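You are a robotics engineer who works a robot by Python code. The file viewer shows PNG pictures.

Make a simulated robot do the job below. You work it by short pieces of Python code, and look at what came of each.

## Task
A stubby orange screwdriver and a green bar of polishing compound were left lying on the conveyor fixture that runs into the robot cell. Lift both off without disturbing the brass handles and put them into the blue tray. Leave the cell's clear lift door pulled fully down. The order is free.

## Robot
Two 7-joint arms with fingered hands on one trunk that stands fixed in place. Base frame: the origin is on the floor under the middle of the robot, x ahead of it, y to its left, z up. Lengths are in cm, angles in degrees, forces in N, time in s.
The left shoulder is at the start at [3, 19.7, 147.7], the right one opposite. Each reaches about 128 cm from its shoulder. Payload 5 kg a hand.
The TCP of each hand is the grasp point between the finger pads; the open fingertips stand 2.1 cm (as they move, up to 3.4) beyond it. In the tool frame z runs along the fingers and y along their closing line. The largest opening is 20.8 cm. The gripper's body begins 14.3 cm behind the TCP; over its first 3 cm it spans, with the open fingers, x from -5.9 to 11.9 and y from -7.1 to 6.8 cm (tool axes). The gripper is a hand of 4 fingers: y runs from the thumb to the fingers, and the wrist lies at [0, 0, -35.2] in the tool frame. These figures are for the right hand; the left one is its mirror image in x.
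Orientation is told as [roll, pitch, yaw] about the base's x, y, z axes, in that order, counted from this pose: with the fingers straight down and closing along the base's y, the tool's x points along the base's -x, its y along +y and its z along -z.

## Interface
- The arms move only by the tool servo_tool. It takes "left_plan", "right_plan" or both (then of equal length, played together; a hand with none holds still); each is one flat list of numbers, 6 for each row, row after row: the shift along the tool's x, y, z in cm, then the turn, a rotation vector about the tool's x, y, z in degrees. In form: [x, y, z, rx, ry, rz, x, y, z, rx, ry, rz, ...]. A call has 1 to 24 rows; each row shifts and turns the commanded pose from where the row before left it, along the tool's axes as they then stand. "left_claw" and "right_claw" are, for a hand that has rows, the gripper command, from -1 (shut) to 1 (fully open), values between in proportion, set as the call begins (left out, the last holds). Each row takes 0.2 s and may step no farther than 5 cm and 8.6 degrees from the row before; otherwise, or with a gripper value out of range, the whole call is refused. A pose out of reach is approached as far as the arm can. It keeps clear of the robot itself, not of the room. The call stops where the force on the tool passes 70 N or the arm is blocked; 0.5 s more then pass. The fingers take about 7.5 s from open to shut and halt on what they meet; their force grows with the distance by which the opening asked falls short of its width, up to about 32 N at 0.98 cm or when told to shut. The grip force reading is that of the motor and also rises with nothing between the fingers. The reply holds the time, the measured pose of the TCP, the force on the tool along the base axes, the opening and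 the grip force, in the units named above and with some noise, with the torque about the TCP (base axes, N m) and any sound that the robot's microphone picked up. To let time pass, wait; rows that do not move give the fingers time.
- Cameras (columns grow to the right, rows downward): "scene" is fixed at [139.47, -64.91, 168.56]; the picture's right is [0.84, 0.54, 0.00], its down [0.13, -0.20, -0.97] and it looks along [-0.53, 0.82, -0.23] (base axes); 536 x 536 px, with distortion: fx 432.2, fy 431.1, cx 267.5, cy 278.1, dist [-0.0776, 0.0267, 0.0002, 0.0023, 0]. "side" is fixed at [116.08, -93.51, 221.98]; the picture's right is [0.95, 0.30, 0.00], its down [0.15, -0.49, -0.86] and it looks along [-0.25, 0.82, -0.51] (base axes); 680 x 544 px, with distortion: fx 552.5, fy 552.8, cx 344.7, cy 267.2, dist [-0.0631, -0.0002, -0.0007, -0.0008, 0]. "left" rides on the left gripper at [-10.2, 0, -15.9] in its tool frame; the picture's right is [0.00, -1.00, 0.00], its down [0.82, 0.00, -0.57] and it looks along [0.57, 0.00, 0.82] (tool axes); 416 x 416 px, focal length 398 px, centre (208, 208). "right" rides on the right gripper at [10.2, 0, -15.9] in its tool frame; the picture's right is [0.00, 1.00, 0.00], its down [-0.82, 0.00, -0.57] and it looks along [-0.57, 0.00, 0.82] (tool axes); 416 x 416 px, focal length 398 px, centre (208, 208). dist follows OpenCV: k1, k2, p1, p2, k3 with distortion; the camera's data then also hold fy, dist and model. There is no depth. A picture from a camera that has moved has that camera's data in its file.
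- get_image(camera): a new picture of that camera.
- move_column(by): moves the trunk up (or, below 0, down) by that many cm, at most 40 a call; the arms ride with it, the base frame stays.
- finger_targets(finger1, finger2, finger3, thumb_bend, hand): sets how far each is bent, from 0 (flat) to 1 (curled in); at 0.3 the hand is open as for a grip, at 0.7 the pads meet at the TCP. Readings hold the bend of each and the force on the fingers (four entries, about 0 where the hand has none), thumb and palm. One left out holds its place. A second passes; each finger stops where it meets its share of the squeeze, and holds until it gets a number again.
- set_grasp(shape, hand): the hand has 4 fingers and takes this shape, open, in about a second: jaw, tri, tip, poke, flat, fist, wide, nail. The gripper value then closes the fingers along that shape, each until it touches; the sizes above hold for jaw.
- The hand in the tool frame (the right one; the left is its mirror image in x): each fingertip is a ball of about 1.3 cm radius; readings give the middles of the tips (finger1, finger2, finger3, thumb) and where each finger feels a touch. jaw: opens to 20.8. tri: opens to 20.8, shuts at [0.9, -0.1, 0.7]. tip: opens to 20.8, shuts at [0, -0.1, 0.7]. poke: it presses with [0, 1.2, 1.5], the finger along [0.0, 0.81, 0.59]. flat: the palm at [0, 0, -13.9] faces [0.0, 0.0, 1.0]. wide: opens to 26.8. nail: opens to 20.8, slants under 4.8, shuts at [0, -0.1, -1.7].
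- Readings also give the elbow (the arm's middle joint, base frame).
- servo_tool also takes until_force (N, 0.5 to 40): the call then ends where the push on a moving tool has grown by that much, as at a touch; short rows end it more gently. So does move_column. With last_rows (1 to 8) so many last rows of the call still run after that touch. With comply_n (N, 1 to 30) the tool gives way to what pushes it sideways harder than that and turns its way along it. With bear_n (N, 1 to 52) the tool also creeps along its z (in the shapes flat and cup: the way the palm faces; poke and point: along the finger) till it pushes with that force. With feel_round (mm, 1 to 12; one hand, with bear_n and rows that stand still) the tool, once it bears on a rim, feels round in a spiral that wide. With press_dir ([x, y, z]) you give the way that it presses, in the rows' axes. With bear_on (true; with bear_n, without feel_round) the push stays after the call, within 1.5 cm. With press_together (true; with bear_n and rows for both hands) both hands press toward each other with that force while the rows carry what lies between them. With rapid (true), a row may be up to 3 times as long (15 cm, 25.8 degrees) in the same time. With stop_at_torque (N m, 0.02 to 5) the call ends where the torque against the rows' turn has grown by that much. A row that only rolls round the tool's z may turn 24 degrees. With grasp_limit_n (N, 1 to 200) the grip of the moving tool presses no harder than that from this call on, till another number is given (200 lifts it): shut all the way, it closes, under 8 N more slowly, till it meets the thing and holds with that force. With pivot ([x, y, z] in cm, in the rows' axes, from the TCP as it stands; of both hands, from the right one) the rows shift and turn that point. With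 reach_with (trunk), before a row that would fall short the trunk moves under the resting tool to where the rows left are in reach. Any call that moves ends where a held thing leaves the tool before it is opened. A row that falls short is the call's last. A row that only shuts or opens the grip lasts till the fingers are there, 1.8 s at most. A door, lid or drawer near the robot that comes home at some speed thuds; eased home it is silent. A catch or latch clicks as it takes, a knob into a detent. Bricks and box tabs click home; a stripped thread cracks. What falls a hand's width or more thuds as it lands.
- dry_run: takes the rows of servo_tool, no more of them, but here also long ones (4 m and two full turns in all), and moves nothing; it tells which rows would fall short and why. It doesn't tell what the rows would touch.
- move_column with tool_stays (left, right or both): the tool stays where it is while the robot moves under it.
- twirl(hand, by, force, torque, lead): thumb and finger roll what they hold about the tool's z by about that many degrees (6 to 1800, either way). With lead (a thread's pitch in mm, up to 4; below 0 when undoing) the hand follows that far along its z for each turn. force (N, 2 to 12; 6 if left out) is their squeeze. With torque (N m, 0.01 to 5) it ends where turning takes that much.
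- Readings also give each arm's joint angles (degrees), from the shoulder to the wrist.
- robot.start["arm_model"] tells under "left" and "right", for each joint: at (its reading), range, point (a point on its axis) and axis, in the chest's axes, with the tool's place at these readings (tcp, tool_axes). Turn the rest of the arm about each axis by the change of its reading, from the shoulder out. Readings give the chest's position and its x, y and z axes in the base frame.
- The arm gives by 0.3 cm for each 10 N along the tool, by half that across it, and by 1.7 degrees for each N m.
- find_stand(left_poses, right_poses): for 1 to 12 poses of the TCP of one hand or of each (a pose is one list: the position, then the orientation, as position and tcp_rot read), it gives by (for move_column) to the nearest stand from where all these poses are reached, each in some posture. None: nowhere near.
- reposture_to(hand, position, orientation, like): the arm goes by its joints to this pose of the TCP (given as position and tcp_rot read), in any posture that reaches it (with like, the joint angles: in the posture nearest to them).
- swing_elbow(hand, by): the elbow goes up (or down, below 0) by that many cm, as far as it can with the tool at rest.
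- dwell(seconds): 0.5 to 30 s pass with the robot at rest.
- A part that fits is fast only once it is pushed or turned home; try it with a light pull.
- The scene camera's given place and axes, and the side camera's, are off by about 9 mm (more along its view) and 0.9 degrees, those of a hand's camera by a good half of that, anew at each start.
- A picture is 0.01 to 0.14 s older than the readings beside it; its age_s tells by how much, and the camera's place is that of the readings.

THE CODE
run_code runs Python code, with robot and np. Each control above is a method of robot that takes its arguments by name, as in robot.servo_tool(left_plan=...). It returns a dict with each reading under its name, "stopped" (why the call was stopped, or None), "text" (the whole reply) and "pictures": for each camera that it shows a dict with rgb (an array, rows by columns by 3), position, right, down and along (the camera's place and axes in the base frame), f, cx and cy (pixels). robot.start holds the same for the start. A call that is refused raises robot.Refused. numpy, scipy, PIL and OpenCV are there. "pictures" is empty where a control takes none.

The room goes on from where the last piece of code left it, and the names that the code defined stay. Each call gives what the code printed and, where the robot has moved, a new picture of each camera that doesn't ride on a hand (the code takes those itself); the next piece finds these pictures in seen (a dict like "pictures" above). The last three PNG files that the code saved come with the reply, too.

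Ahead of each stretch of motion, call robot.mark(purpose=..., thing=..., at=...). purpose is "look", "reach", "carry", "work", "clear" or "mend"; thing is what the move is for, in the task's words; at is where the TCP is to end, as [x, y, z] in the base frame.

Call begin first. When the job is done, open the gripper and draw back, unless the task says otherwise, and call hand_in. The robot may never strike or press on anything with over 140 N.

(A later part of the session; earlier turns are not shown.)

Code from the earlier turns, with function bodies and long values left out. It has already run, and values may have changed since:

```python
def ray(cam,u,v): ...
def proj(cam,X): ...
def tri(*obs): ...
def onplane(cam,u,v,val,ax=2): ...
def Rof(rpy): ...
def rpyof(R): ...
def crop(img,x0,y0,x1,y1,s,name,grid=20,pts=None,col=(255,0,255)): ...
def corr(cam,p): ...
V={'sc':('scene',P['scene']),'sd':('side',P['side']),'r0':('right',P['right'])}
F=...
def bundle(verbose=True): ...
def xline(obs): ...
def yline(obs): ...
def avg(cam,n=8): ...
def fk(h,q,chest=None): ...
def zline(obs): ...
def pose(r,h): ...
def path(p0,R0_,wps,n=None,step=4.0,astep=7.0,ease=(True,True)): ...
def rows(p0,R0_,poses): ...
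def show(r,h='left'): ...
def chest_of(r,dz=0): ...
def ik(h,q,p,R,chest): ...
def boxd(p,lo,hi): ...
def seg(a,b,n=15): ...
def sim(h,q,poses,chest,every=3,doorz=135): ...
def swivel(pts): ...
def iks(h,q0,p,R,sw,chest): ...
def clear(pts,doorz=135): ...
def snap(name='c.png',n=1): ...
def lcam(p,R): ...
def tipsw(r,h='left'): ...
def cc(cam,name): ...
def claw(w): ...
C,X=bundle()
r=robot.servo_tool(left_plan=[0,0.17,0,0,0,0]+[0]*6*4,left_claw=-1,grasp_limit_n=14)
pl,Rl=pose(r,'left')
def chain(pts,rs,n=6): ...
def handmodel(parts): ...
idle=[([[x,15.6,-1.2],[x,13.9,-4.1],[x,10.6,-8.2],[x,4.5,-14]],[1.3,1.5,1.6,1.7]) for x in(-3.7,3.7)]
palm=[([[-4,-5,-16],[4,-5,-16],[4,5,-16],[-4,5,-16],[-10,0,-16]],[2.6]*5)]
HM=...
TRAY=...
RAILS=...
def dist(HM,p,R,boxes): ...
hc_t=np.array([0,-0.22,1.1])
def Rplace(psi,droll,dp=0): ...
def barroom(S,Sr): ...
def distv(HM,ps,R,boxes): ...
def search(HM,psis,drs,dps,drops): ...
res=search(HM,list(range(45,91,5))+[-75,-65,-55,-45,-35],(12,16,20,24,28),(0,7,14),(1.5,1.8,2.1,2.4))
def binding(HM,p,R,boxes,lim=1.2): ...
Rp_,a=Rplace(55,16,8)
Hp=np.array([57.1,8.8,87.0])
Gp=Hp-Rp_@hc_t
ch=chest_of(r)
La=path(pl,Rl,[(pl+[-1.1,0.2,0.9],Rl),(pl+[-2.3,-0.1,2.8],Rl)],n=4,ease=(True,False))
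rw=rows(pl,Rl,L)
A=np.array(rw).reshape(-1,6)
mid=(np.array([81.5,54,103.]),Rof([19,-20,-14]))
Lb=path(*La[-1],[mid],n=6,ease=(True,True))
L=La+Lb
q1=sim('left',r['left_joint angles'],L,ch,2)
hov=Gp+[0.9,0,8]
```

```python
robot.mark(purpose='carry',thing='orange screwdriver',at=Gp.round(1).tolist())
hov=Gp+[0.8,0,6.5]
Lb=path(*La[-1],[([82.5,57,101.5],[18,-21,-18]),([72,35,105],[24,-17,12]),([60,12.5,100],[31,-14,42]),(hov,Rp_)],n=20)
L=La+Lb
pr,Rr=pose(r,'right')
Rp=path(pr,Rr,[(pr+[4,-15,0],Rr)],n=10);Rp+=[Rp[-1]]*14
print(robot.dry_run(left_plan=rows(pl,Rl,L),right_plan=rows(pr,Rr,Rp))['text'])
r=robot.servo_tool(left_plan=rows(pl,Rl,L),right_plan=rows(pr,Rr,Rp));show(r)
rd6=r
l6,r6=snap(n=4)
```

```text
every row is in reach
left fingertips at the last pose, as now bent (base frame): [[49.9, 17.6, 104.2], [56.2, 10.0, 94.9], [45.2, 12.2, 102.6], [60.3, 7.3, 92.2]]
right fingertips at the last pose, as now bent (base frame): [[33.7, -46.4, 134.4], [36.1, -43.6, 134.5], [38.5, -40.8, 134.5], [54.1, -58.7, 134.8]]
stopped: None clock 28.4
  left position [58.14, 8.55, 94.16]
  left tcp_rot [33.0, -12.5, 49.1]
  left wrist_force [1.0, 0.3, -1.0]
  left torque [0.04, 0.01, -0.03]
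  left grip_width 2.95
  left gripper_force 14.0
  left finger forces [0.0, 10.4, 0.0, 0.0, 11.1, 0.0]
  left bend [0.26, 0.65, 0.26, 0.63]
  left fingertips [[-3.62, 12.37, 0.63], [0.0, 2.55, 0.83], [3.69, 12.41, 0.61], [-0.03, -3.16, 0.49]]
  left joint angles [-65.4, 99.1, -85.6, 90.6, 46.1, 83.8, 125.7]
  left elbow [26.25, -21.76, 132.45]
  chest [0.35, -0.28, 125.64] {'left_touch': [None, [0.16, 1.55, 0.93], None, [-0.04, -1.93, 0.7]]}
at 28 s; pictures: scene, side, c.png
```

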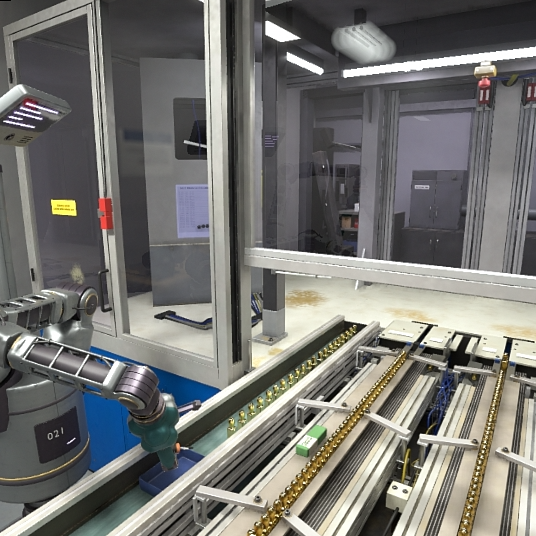

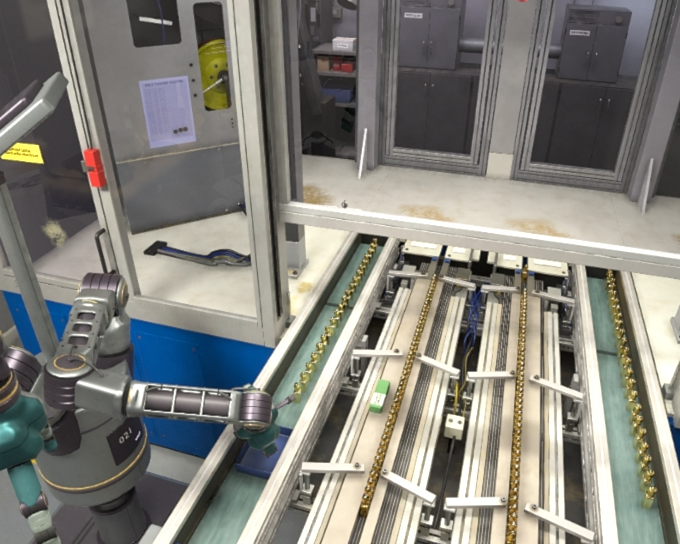

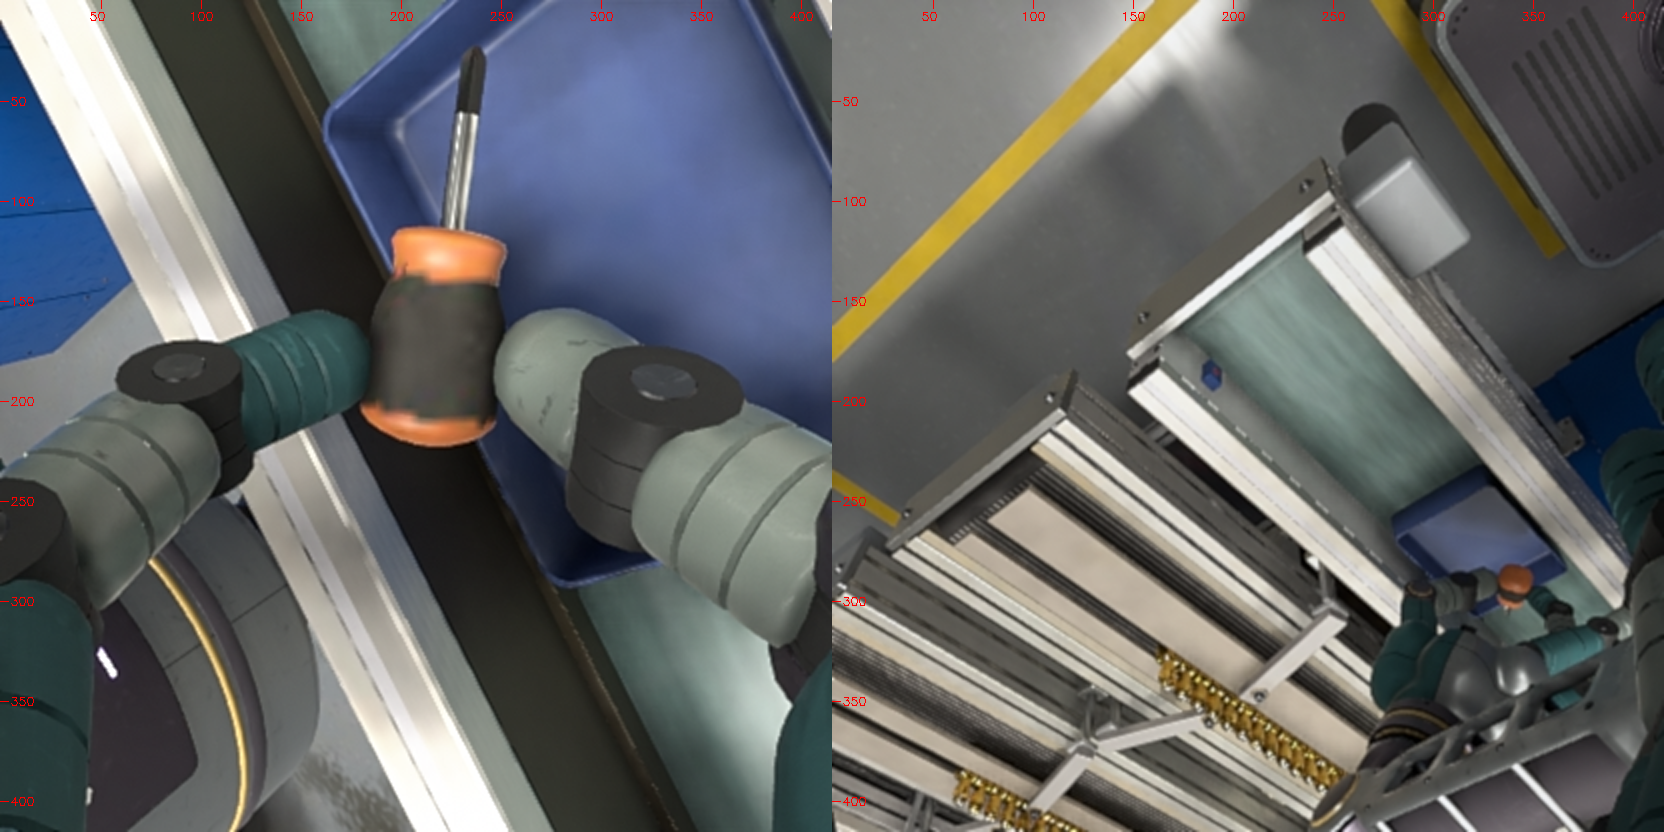

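```python
V['l6']=('left',l6);V['r6']=('right',r6)
L6=cc(l6,'left');print(proj(L6,[X['T1'],X['T2'],X['TF1']]))
F['T1']['l6']=(163,65);F['T2']['l6']=(281,291);F['TF1']['l6']=(199,62)
C,X=bundle()
sc,sd,r0,L2,R2,L3,L6,R6,L1=[corr(V[v][1],C[V[v][0]]) for v in ['sc','sd','r0','l2','r2','l3','l6','r6','l1']]
print('near rail inner top',yline([(L1,200,135.5),(L1,400,118.5),(L6,49,0),(L6,258,415),(R2,262,190),(R2,317.5,253)]))
print('near rail outer top',yline([(L1,200,165),(L1,400,151.5),(sc,206,400),(sc,120,454.5),(L6,0,8),(L6,204,415)]))
pl,Rl=pose(r,'left')
idle2=[([[x,12.4,.6],[x,12.0,-2.7],[x,10.0,-7.6],[x,4.5,-14]],[1.3,1.5,1.6,1.7]) for x in(-3.7,3.7)]
HM2=handmodel([([[0,-3.6,.85],[0,-4.8,-2.3],[0,-8,-6.7],[0,-4,-15]],[1.6,1.75,1.9,1.9]),([[0,2.9,.83],[0,5.4,-1.2],[0,8.4,-5.5],[0,4.5,-14]],[1.3,1.5,1.6,1.7])]+idle2+palm)
binding(HM2,Gp,Rp_,TRAY+RAILS)
J=np.array([[0,-3.4,.85],[0,-4.6,-2.3],[0,-7.9,-6.7],[0,2.55,.83],[0,5.2,-1.2],[0,8.3,-5.5],[3.7,12.4,.6],[3.7,12,-2.7],[3.7,10,-7.6]])
_=crop(r6['rgb'],265,225,416,345,9,'a.png',10,proj(R6,pl+J@Rl.T))
```

```text
[[160.49  62.22]
 [278.07 292.73]
 [197.05  64.59]]
cost 29.30231419252776 222
scene [-0.57  0.33 -0.65  0.06  0.15  0.12]
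side [ 0.34 -0.15 -1.39 -0.82  0.5   0.04]
right [ 0.11  0.18 -0.43 -0.47  0.52  0.42]
left [-0.18  0.02  0.51  0.2  -0.02 -0.22]
S1 [90.62  5.59 93.66] [0.11 0.13 0.17]
S2 [98.74  5.64 93.62] [0.11 0.14 0.18]
S3 [90.6  58.14 93.66] [0.05 0.06 0.16]
S4 [98.73 58.17 93.65] [0.09 0.13 0.17]
S5 [131.45  58.19  93.64] [0.13 0.24 0.19]
S6 [139.56  58.24  93.64] [0.14 0.25 0.19]
S7 [131.5    5.58  93.66] [0.16 0.2  0.19]
S8 [139.56   5.58  93.64] [0.17 0.2  0.19]
B1 [113.55  42.09  81.15] [0.18 0.8  0.73]
B2 [116.61  41.95  81.33] [0.12 0.3  0.33]
T1 [54.   17.73 86.99] [0.12 0.09 0.17]
T2 [54.08  0.52 86.79] [0.11 0.07 0.15]
T3 [66.14 17.78 87.18] [0.13 0.13 0.3 ]
T4 [66.13  0.49 87.49] [0.21 0.21 0.46]
TF1 [54.61 17.5  83.57] [0.14 0.12 0.23]
TF3 [65.73 17.39 83.92] [0.23 0.27 0.51]
H1 [61.26 33.74 90.63] [0.11 0.1  0.16]
A1 [75.12 54.96 92.55] [0.14 0.19 0.27]
A2 [92.95 57.14 93.03] [0.06 0.06 0.17]
D1 [93.62 62.01 92.36] [0.08 0.09 0.25]
A3 [92.37 59.48 92.88] [0.08 0.08 0.33]
near rail inner top (array([51.76, 91.67]), array([ 0.16, -0.15, -0.07,  0.06,  0.19, -0.19]))
near rail outer top (array([47.44, 91.76]), array([-0.04,  0.04, -0.1 ,  0.06, -0.11,  0.15]))
  box 0 d 0.61 [0.   2.9  0.83] [54.96 10.1  88.88]
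  box 0 d 1.04 [0.   3.4  0.42] [54.73 10.13 89.48]
  box 1 d 0.43 [ 0.  -8.  -6.7] [64.93  1.39 89.25]
  box 1 d 0.43 [ 0.  -8.  -6.7] [64.93  1.39 89.25]
  box 1 d 0.61 [ 0.   -7.36 -5.82] [64.22  2.11 88.87]
  box 2 d 0.29 [ 0.  -8.  -6.7] [64.93  1.39 89.25]
  box 2 d 0.29 [ 0.  -8.  -6.7] [64.93  1.39 89.25]
  box 2 d 0.38 [ 0.   -7.36 -5.82] [64.22  2.11 88.87]
  box 4 d 0.55 [ 3.7 12.4  0.6] [45.92 11.63 93.34]
  box 4 d 0.59 [ 0.   5.4 -1.2] [53.79 10.26 91.88]
  box 4 d 0.59 [ 0.   5.4 -1.2] [53.79 10.26 91.88]
  box 5 d 0.87 [ 0.  -8.  -6.7] [64.93  1.39 89.25]
  box 5 d 0.87 [ 0.  -8.  -6.7] [64.93  1.39 89.25]
  box 5 d 0.95 [ 0.   -7.2  -8.36] [64.85  0.94 91.03]
at 28 s; pictures: a.png
```

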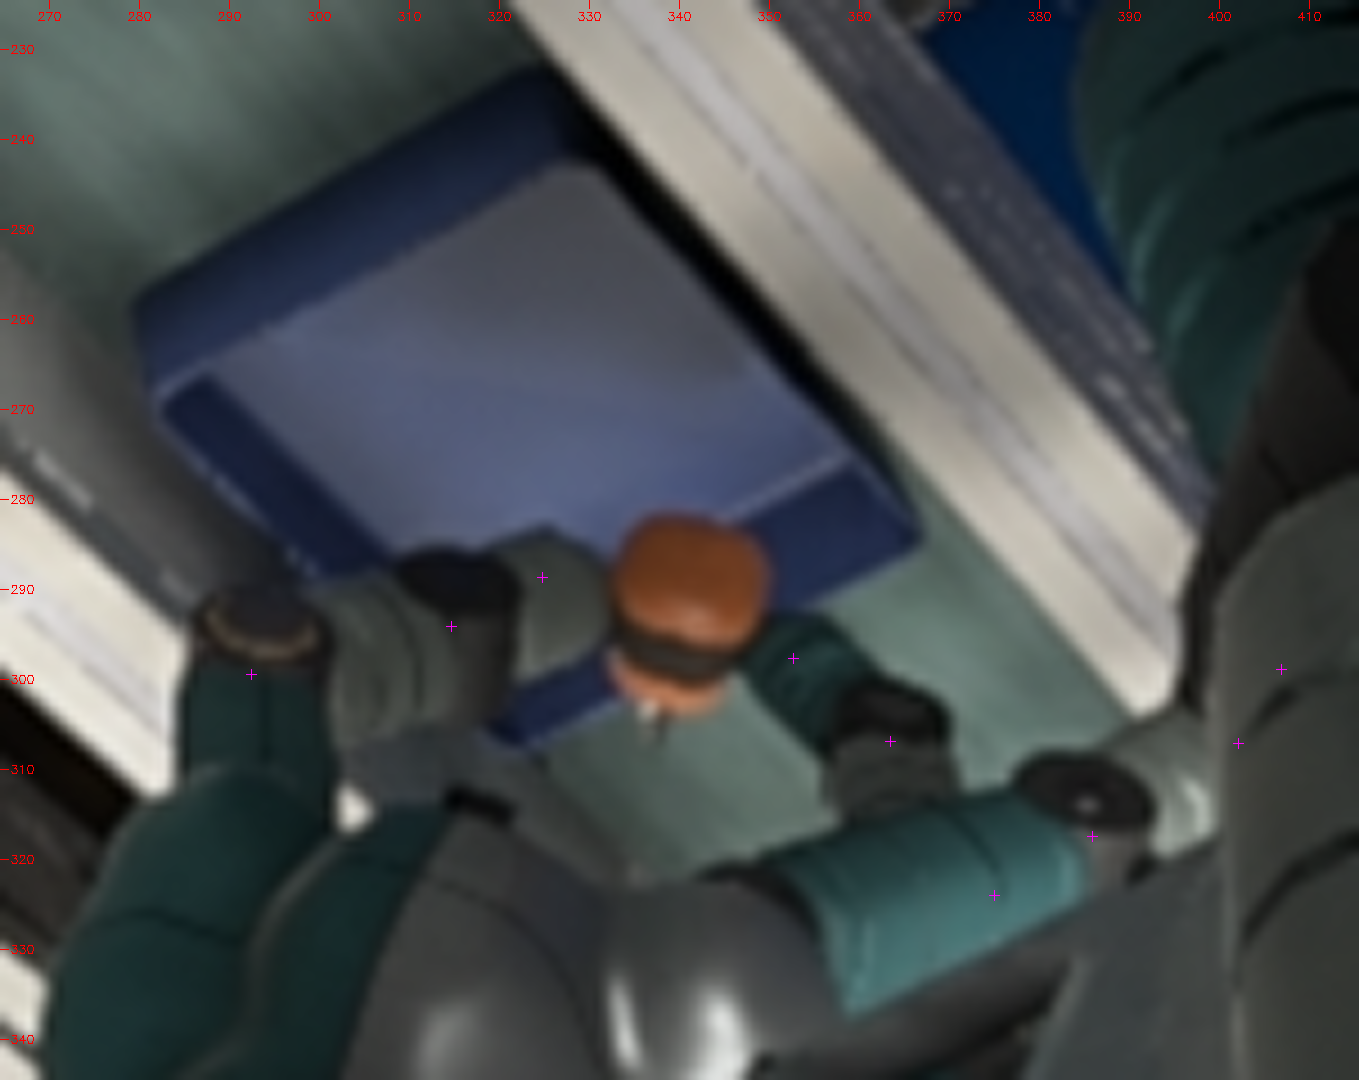

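```python
TRAY=[(a_,[b_[0],b_[1],87.0]) for a_,b_ in TRAY]
RAILS[0]=([47.4,-30,60],[51.8,150,91.8]);RAILS[1]=([67.75,-30,60],[71.9,150,91.8])
Gp2=Gp+[0,0,-0.2]
robot.mark(purpose='carry',thing='orange screwdriver',at=Gp2.round(1).tolist())
L=path(pl,Rl,[(Gp2+[0.35,0,2.6],Rp_)],n=4,ease=(True,False))
r=robot.servo_tool(left_plan=rows(pl,Rl,L));show(r)
if max(r['left_bend'][0],r['left_bend'][2])<=0.27 and not r['stopped']:
    pl,Rl=pose(r,'left')
    r=robot.servo_tool(left_plan=rows(pl,Rl,path(pl,Rl,[(Gp2,Rp_)],n=7,ease=(False,True))),until_force=2.5);show(r)
l7,r7=snap(n=3)
```

```text
stopped: None clock 29.7
  left position [57.54, 8.27, 90.5]
  left tcp_rot [33.1, -12.6, 49.2]
  left wrist_force [0.1, -1.0, -1.7]
  left torque [-0.03, -0.02, -0.01]
  left grip_width 2.95
  left gripper_force 14.0
  left finger forces [0.1, 10.4, 0.0, 0.0, 11.1, 0.0]
  left bend [0.26, 0.65, 0.26, 0.63]
  left fingertips [[-3.62, 12.37, 0.63], [0.0, 2.55, 0.83], [3.69, 12.41, 0.61], [-0.03, -3.16, 0.49]]
  left joint angles [-65.0, 100.9, -83.1, 90.5, 47.7, 81.6, 127.0]
  left elbow [26.37, -21.69, 130.66]
  chest [0.36, -0.29, 125.64] {'left_touch': [None, [0.18, 1.6, 1.05], None, [0.02, -1.9, 0.7]]}
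stopped: None clock 31.4
  left position [57.47, 8.42, 87.66]
  left tcp_rot [33.4, -12.1, 49.1]
  left wrist_force [-1.0, -0.6, -0.3]
  left torque [-0.02, 0.03, 0.03]
  left grip_width 2.95
  left gripper_force 13.5
  left finger forces [0.1, 10.4, 0.1, 0.0, 11.1, 0.1]
  left bend [0.26, 0.65, 0.26, 0.63]
  left fingertips [[-3.62, 12.37, 0.63], [0.0, 2.55, 0.83], [3.69, 12.41, 0.61], [-0.03, -3.16, 0.49]]
  left joint angles [-64.2, 102.6, -82.0, 90.0, 49.1, 80.8, 127.3]
  left elbow [27.3, -21.78, 128.84]
  chest [0.38, -0.29, 125.59] {'left_touch': [None, [0.2, 1.62, 0.95], None, [-0.07, -1.9, 0.67]]}
at 31 s; pictures: scene, side, c.png
```

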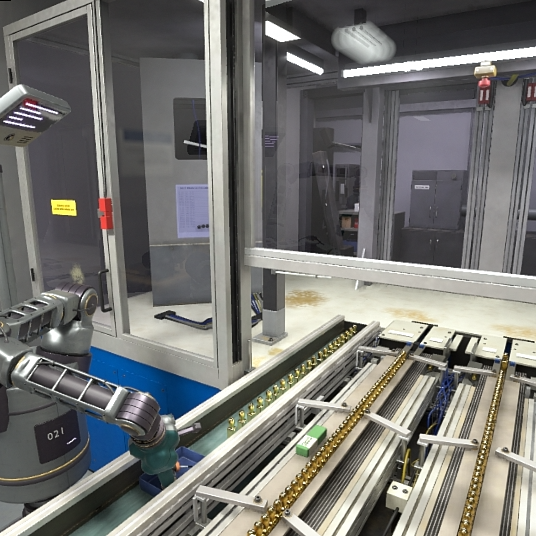

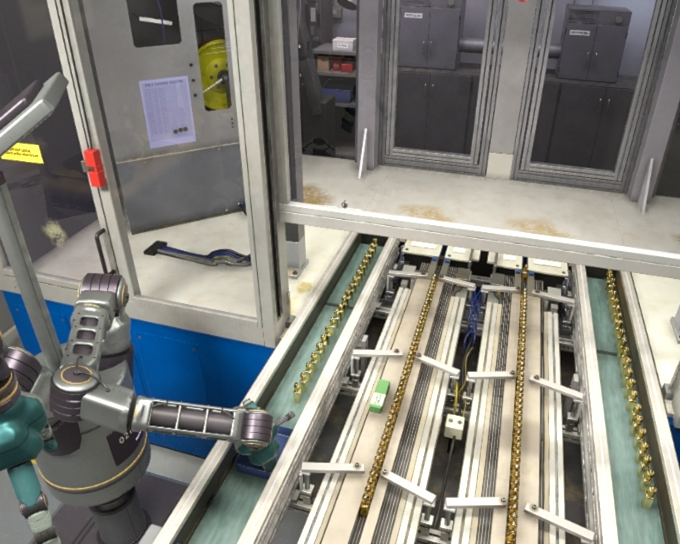

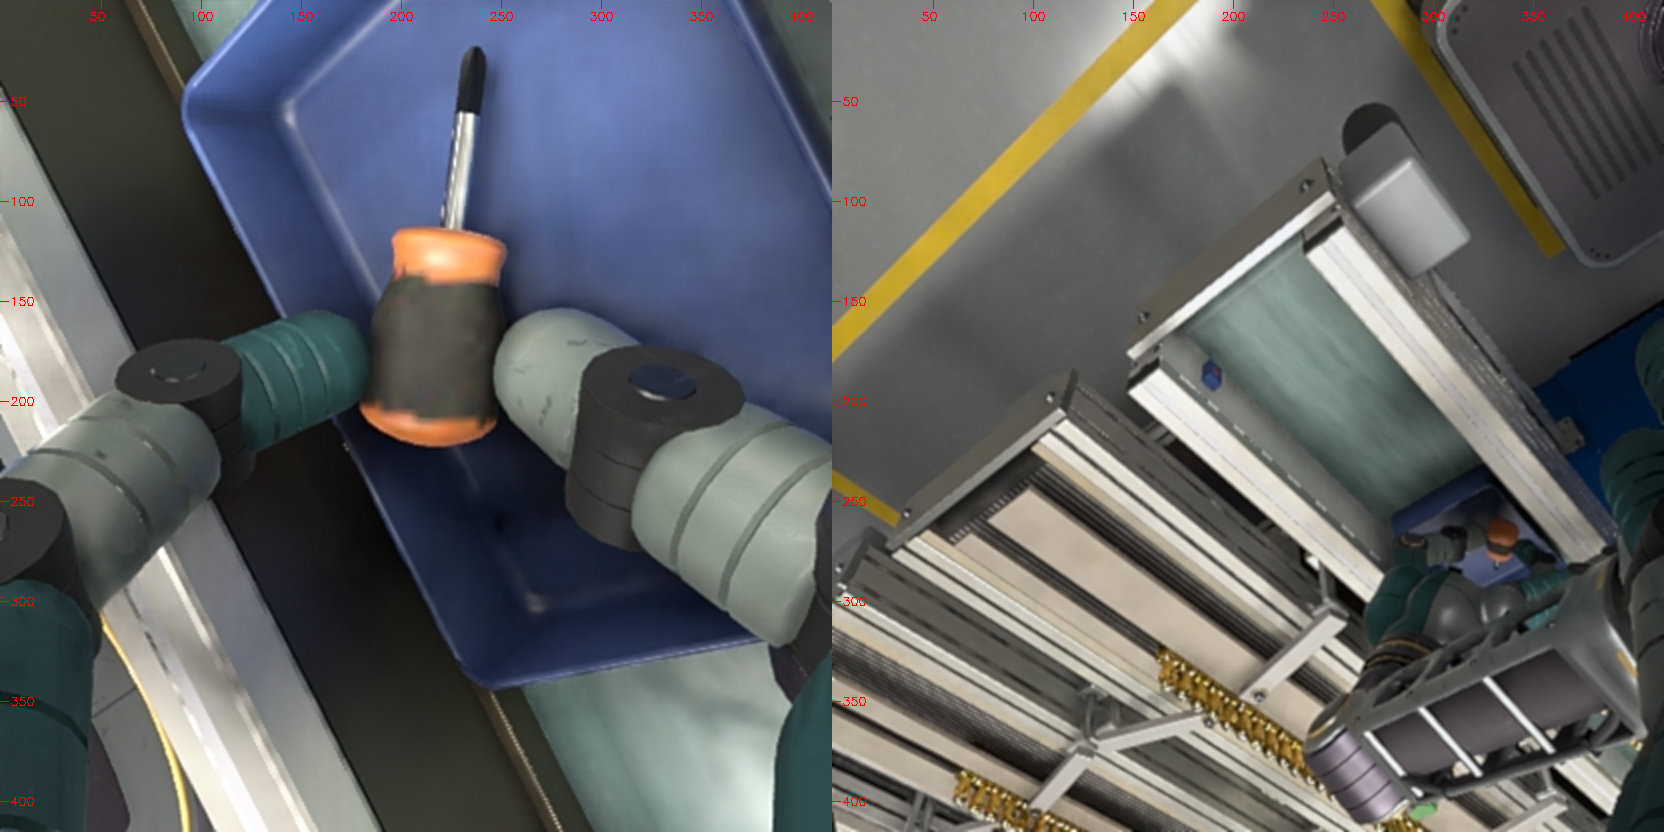

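```python
robot.mark(purpose='clear',thing='orange screwdriver',at=[58.5,9,96])
r=robot.servo_tool(left_plan=[0,0.15,0,0,0,0, 0,0.1,0,0,0,0]+[0]*6,left_claw=claw(4.1));show(r)
l8,r8=snap(n=3)
```

```text
stopped: None clock 32.5
  left position [57.38, 8.52, 87.84]
  left tcp_rot [33.3, -12.1, 49.1]
  left wrist_force [-0.1, 0.0, -0.3]
  left torque [0.03, -0.01, -0.01]
  left grip_width 4.05
  left gripper_force 0.0
  left finger forces [0.0, 0.0, 0.0, 0.0, 0.0, 0.1]
  left bend [0.07, 0.62, 0.07, 0.62]
  left fingertips [[-3.72, 15.44, -1.15], [-0.06, 3.29, 0.9], [3.74, 15.44, -1.07], [0.03, -3.62, 0.54]]
  left joint angles [-64.3, 102.5, -82.0, 90.5, 49.1, 80.6, 127.0]
  left elbow [27.05, -21.84, 129.36]
  chest [0.36, -0.29, 125.59] {}
at 33 s; pictures: scene, side, c.png
```

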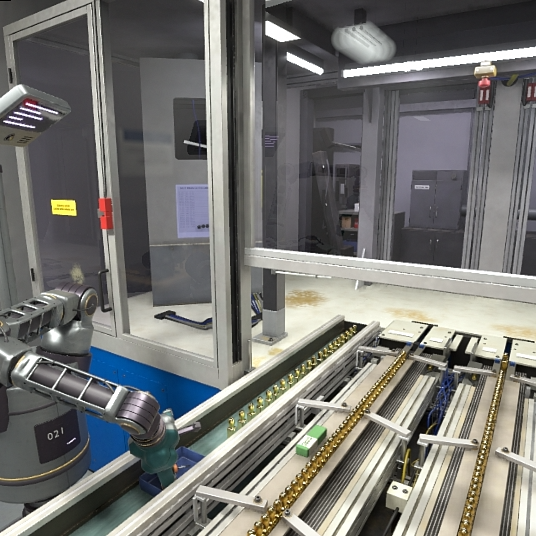

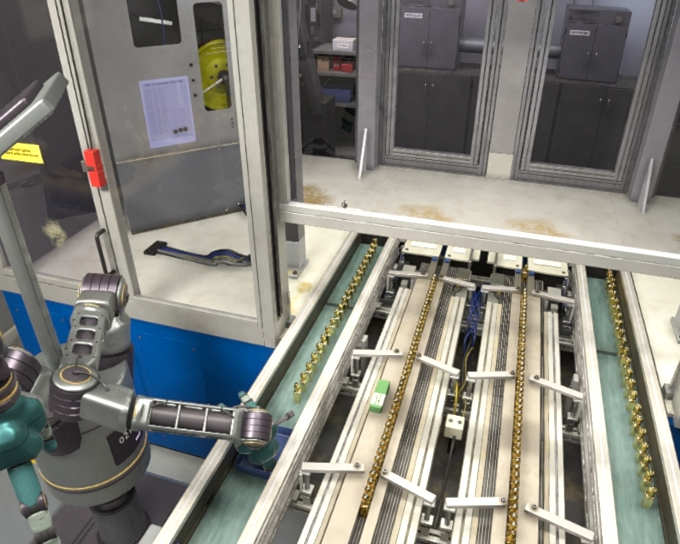

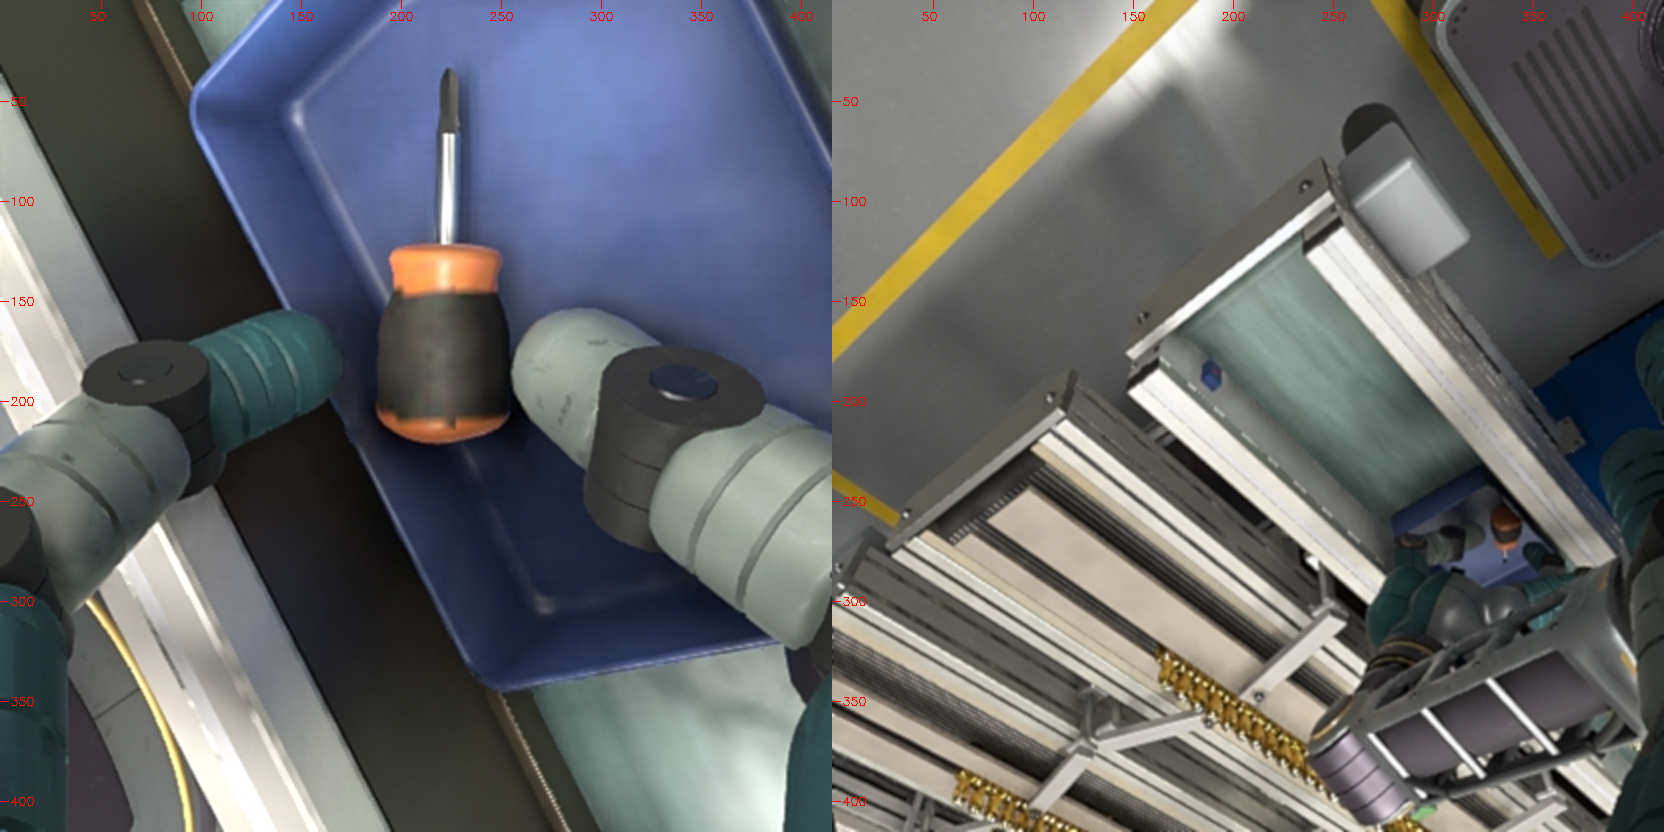

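```python
L8=cc(l8,'left');R8=cc(r8,'right')
for nm,uv,z in [('tip',(224.5,34),84.6),('neck',(223,124),85.0),('mid',(221.5,180),85.3),('butt',(221,221),85.3)]:
    print(nm,onplane(L8,*uv,z),proj(R8,onplane(L8,*uv,z)))
print('far wall floor',onplane(L8,355,0,83.6),onplane(L8,415,110,83.6),'rim',onplane(L8,373,0,86.9),onplane(L8,415,86,86.9))
print(proj(L8,[X['T1'],X['T2'],X['TF1']]),onplane(L8,272,305,83.6))
_=crop(r8['rgb'],265,225,416,345,9,'a.png',10)
print('bar',tri((sc,326,427.3),(sd,389.3,380.5),(r0,345,175.5),(L2,288.5,74)),tri((sc,315.7,424.3),(sd,379,378.8),(r0,347,160.5),(L2,291,117.5)))
print(tri((sc,295.8,446),(sd,370,405.5),(r0,291,161),(R2,230,368)),tri((sc,307.3,449.5),(sd,380.7,407.3),(r0,289.5,176),(R2,217.5,373)))
```

```text
tip [60.   15.06 84.6 ] [[334.87 282.99]]
neck [57.9  11.35 85.  ] [[335.24 271.68]]
mid [56.46  8.85 85.3 ] [[335.63 263.72]]
butt [55.2   6.88 85.3 ] [[336.16 256.22]]
far wall floor [65.51 12.96 83.6 ] [65.69  7.66 83.6 ] rim [66.46 11.79 86.9 ] [66.44  8.51 86.9 ]
[[ 94.99  55.79]
 [245.14 341.4 ]
 [146.61  54.19]] [54.49  0.91 83.6 ]
bar (array([91.9 , 41.25, 94.14]), [0.07, 0.02, 0.11, 0.06]) (array([88.27, 41.29, 93.83]), [0.09, 0.07, 0.14, 0.03])
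(array([88.3 , 28.72, 93.77]), [0.17, 0.2, 0.32, 0.51]) (array([91.99, 28.61, 93.98]), [0.11, 0.05, 0.16, 0.19])
at 33 s; pictures: a.png
```

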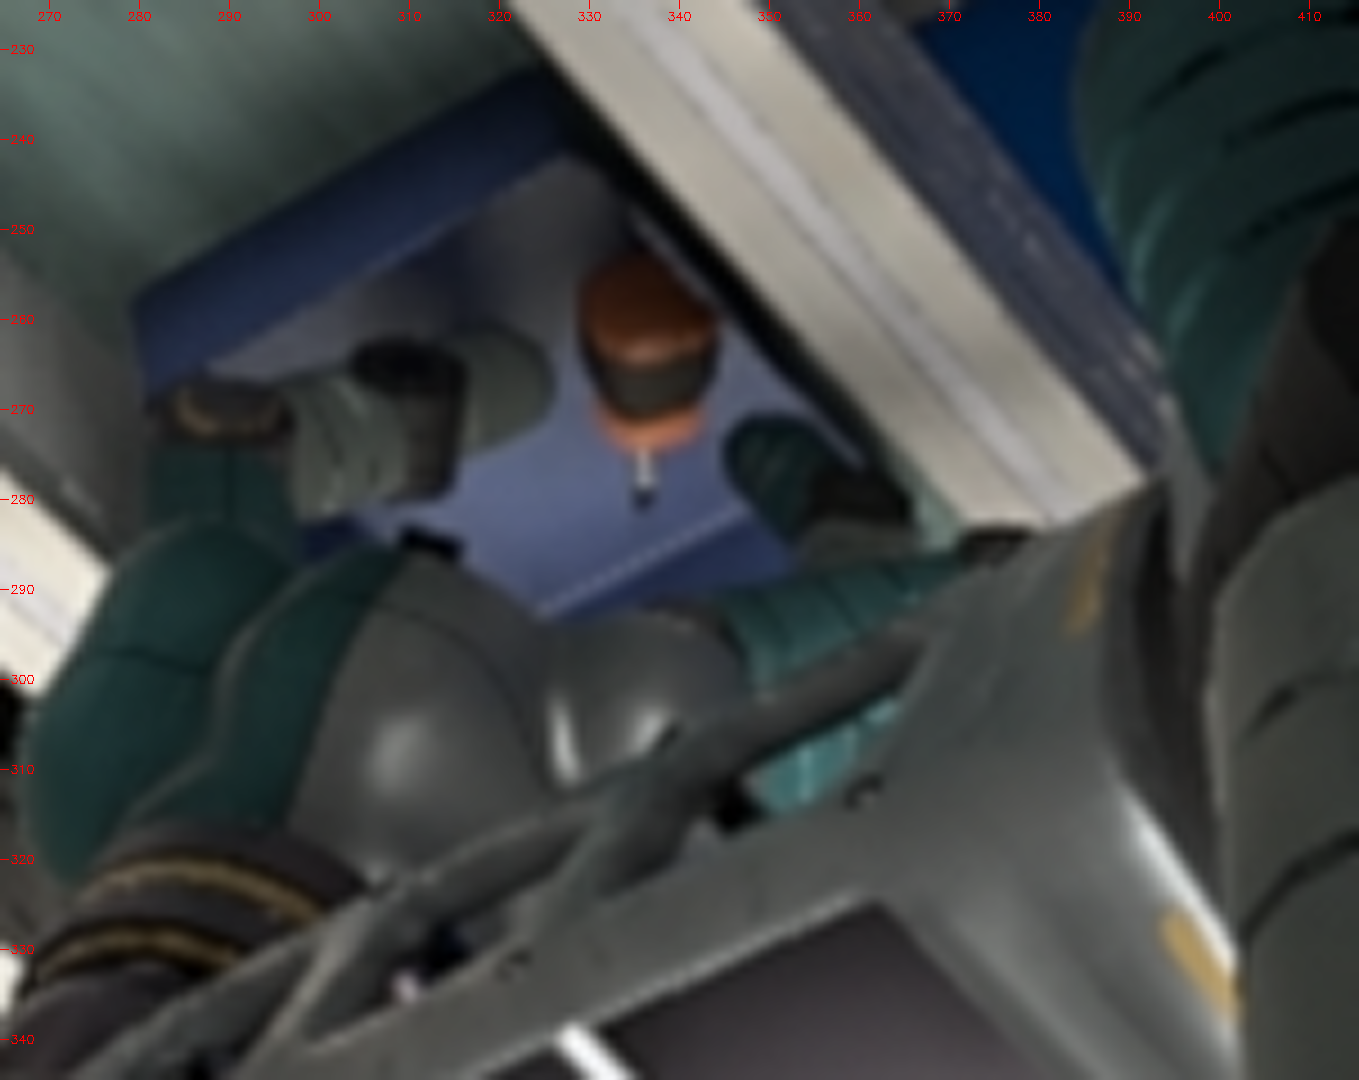

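```python
pl,Rl=pose(r,'left');ch=chest_of(r)
rpy_b=[0,-27,5];Rb=Rof(rpy_b)
Bc=np.array([90.1,34.97,93.3]);Gb=Bc-Rb@np.array([0,-0.15,0.85]);preb=Gb+[-1.3,0,4.5];print(Gb)
La=path(pl,Rl,[(pl+[0.6,0,6],Rl)],n=4,ease=(True,False))
Lb=path(*La[-1],[([60.5,11.5,100],[29,-14,44]),([73,22,104],[15,-21,24]),([85.5,33,102],[2,-26,7]),(preb,Rb)],n=17,ease=(False,True))
L=La+Lb
sim('left',r['left_joint angles'],L,ch,3)
def HMw(w,idl=idle):
    k=(w-3.7)/(20.8-3.7)
    th=np.array([[0,-3.6,.85],[0,-4.8,-2.3],[0,-8,-6.7],[0,-4,-15]])*(1-k)+k*np.array([[0,-12.2,.85],[0,-12,-2.7],[0,-10.5,-7.8],[0,-4,-15]])
    f2=np.array([[0,2.9,.83],[0,5.4,-1.2],[0,8.4,-5.5],[0,4.5,-14]])*(1-k)+k*np.array([[0,11.7,.83],[0,11.6,-2.5],[0,10,-7.5],[0,4.5,-14]])
    return handmodel([(th,[1.6,1.75,1.9,1.9]),(f2,[1.3,1.5,1.6,1.7])]+idl+palm)
BAR=[([88.2,28.6,91],[92,41.3,94.1])]
print([float(round(dist(HMw(min(15,4.1+0.56*(i+1))),p,R,TRAY+RAILS+BAR),1)) for i,(p,R) in enumerate(L)])
rw=rows(pl,Rl,L);A=np.array(rw).reshape(-1,6);print(np.linalg.norm(A[:,:3],axis=1),np.linalg.norm(A[:,3:],axis=1))
print(robot.dry_run(left_plan=rw)['text'])
binding(HMw(15),Gb,Rb,RAILS,2.5);print();binding(HMw(12.6,idle2),Gb,Rb,RAILS,2.5)
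```

```text
[89.7  35.09 94.06]
0 [57.  9. 89.] q [-64. 102. -82.  90.  49.  81. 127.] el [ 27. -22. 129.] wr [ 68.  -9. 117.] e0.0 wall 32.8 door 62.0
3 [58.  9. 94.] q [-65.  99. -85.  90.  46.  84. 126.] el [ 27. -22. 132.] wr [ 69.  -9. 123.] e0.0 wall 32.8 door 62.0
6 [ 61.  12. 101.] q [-67.  94. -89.  96.  45.  76. 115.] el [ 26. -22. 137.] wr [ 67.  -5. 131.] e0.0 wall 32.8 door 62.0
9 [ 67.  17. 103.] q [-65.  87. -90. 101.  48.  62. 100.] el [ 27. -19. 142.] wr [ 65.   2. 135.] e0.0 wall 32.8 door 55.9
12 [ 74.  23. 104.] q [-60.  78. -87. 103.  54.  48.  80.] el [ 31. -13. 148.] wr [ 66.  11. 136.] e0.0 wall 32.8 door 49.4
15 [ 81.  29. 103.] q [-48.  67. -80. 100.  61.  39.  58.] el [ 36.  -3. 153.] wr [ 68.  22. 135.] e0.0 wall 32.8 door 41.2
18 [ 87.  34. 101.] q [-34.  59. -69.  93.  66.  36.  39.] el [ 40.   8. 154.] wr [ 71.  31. 133.] e0.0 wall 32.0 door 32.6
20 [88. 35. 99.] q [-29.  60. -66.  90.  69.  35.  34.] el [ 42.  11. 153.] wr [ 72.  34. 130.] e0.0 wall 31.2 door 30.7
[0.6, 0.4, 0.5, 1.7, 3.8, 4.2, 4.5, 5.0, 5.9, 6.8, 7.7, 8.6, 8.6, 8.7, 8.7, 8.6, 8.2, 7.0, 5.5, 3.8, 3.0]
[0.69 1.38 1.98 1.98 3.19 2.88 2.33 2.59 2.9  3.08 3.11 3.01 2.86 2.96
 3.02 2.98 2.85 2.64 2.53 2.14 1.08] [0.   0.   0.   0.   2.98 2.98 3.8  4.84 4.84 4.84 4.84 4.84 4.55 4.37
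 4.37 4.37 4.37 4.37 2.76 1.43 0.71]
every row is in reach
left fingertips at the last pose, as now bent (base frame): [[89.5, 50.8, 101.3], [88.3, 38.5, 97.9], [83.0, 50.1, 98.0], [88.7, 31.6, 98.3]]
  box 3 d 0.30 [ 0.   -9.28  0.85] [90.9  25.87 93.3 ]
  box 3 d 0.62 [0.   8.72 0.83] [89.32 43.8  93.32]
  box 3 d 0.75 [ 3.7 15.6 -1.2] [84.52 50.29 93.45]
  box 5 d 2.30 [ 0.   -9.28  0.85] [90.9  25.87 93.3 ]
  box 5 d 2.44 [-3.7 15.6 -1.2] [91.08 50.87 96.81]

  box 3 d -0.86 [ 3.7 12.4  0.6] [85.61 47.18 91.84]
  box 3 d -0.31 [ 3.7  12.32 -0.06] [85.32 47.07 92.43]
  box 3 d 0.24 [ 3.7  12.24 -0.72] [85.03 46.96 93.02]
  box 5 d 1.32 [-3.7 12.4  0.6] [92.18 47.75 95.2 ]
  box 5 d 1.57 [-3.7  12.32 -0.06] [91.89 47.64 95.79]
  box 5 d 1.83 [-3.7  12.24 -0.72] [91.59 47.54 96.38]
at 33 s; pictures: scene, side
```

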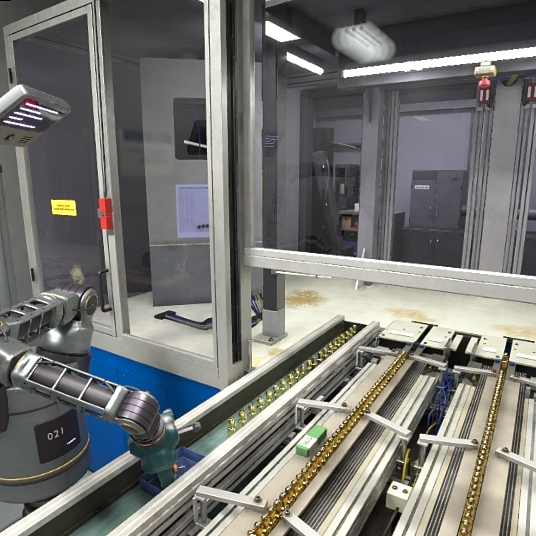

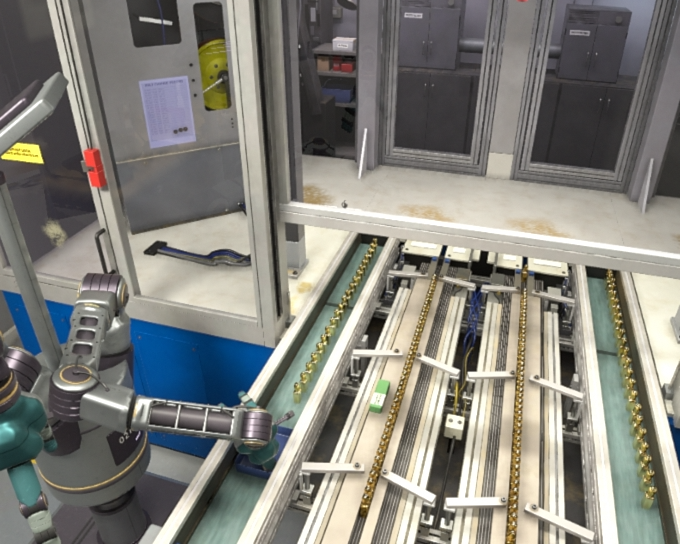

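```python
La=path(pl,Rl,[(pl+[0.5,0,4.5],Rl)],n=3)
r=robot.servo_tool(left_plan=rows(pl,Rl,La))
assert not r['stopped']
robot.mark(purpose='reach',thing='green bar of polishing compound',at=Gb.round(1).tolist())
pl,Rl=pose(r,'left')
Lb=path(pl,Rl,[([60.5,11.5,100],[29,-14,44]),([73,22,104],[15,-21,24]),([85.5,33,102],[2,-26,7]),(preb,Rb)],n=18)
r=robot.servo_tool(left_plan=rows(pl,Rl,Lb),left_claw=claw(14.6));show(r)
rd9=r
l9,r9=snap(n=4);L9=cc(l9,'left')
_=crop(l9['rgb'],0,0,416,416,3,'a.png',20,proj(L9,np.vstack([tipsw(r)[[1,3]],[[91.95,41.27,94],[88.25,41.27,94],[88.25,28.67,94],[91.95,28.67,94]]])))
print('profile far edge',yline([(L2,0,176),(L2,400,133.5),(r0,200,140),(sd,345,460)]))
```

```text
stopped: None clock 38.1
  left position [88.06, 35.1, 98.67]
  left tcp_rot [0.0, -27.1, 5.4]
  left wrist_force [-0.5, 0.7, 0.4]
  left torque [-0.05, 0.01, 0.02]
  left grip_width 14.07
  left gripper_force 0.0
  left finger forces [0.0, 0.0, 0.0, 0.0, 0.0, 0.0]
  left bend [0.0, 0.42, 0.01, 0.43]
  left fingertips [[-3.76, 16.34, -2.05], [0.08, 8.62, 0.81], [3.68, 15.95, -1.55], [0.0, -8.87, 0.61]]
  left joint angles [-30.1, 59.4, -66.3, 91.7, 69.6, 35.1, 34.0]
  left elbow [41.21, 10.68, 153.19]
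  chest [0.49, -0.09, 125.67] {}
profile far edge (array([85.58, 87.74]), array([ 0.07,  0.05, -0.03, -0.09]))
at 38 s; pictures: scene, side, c.png, a.png
```

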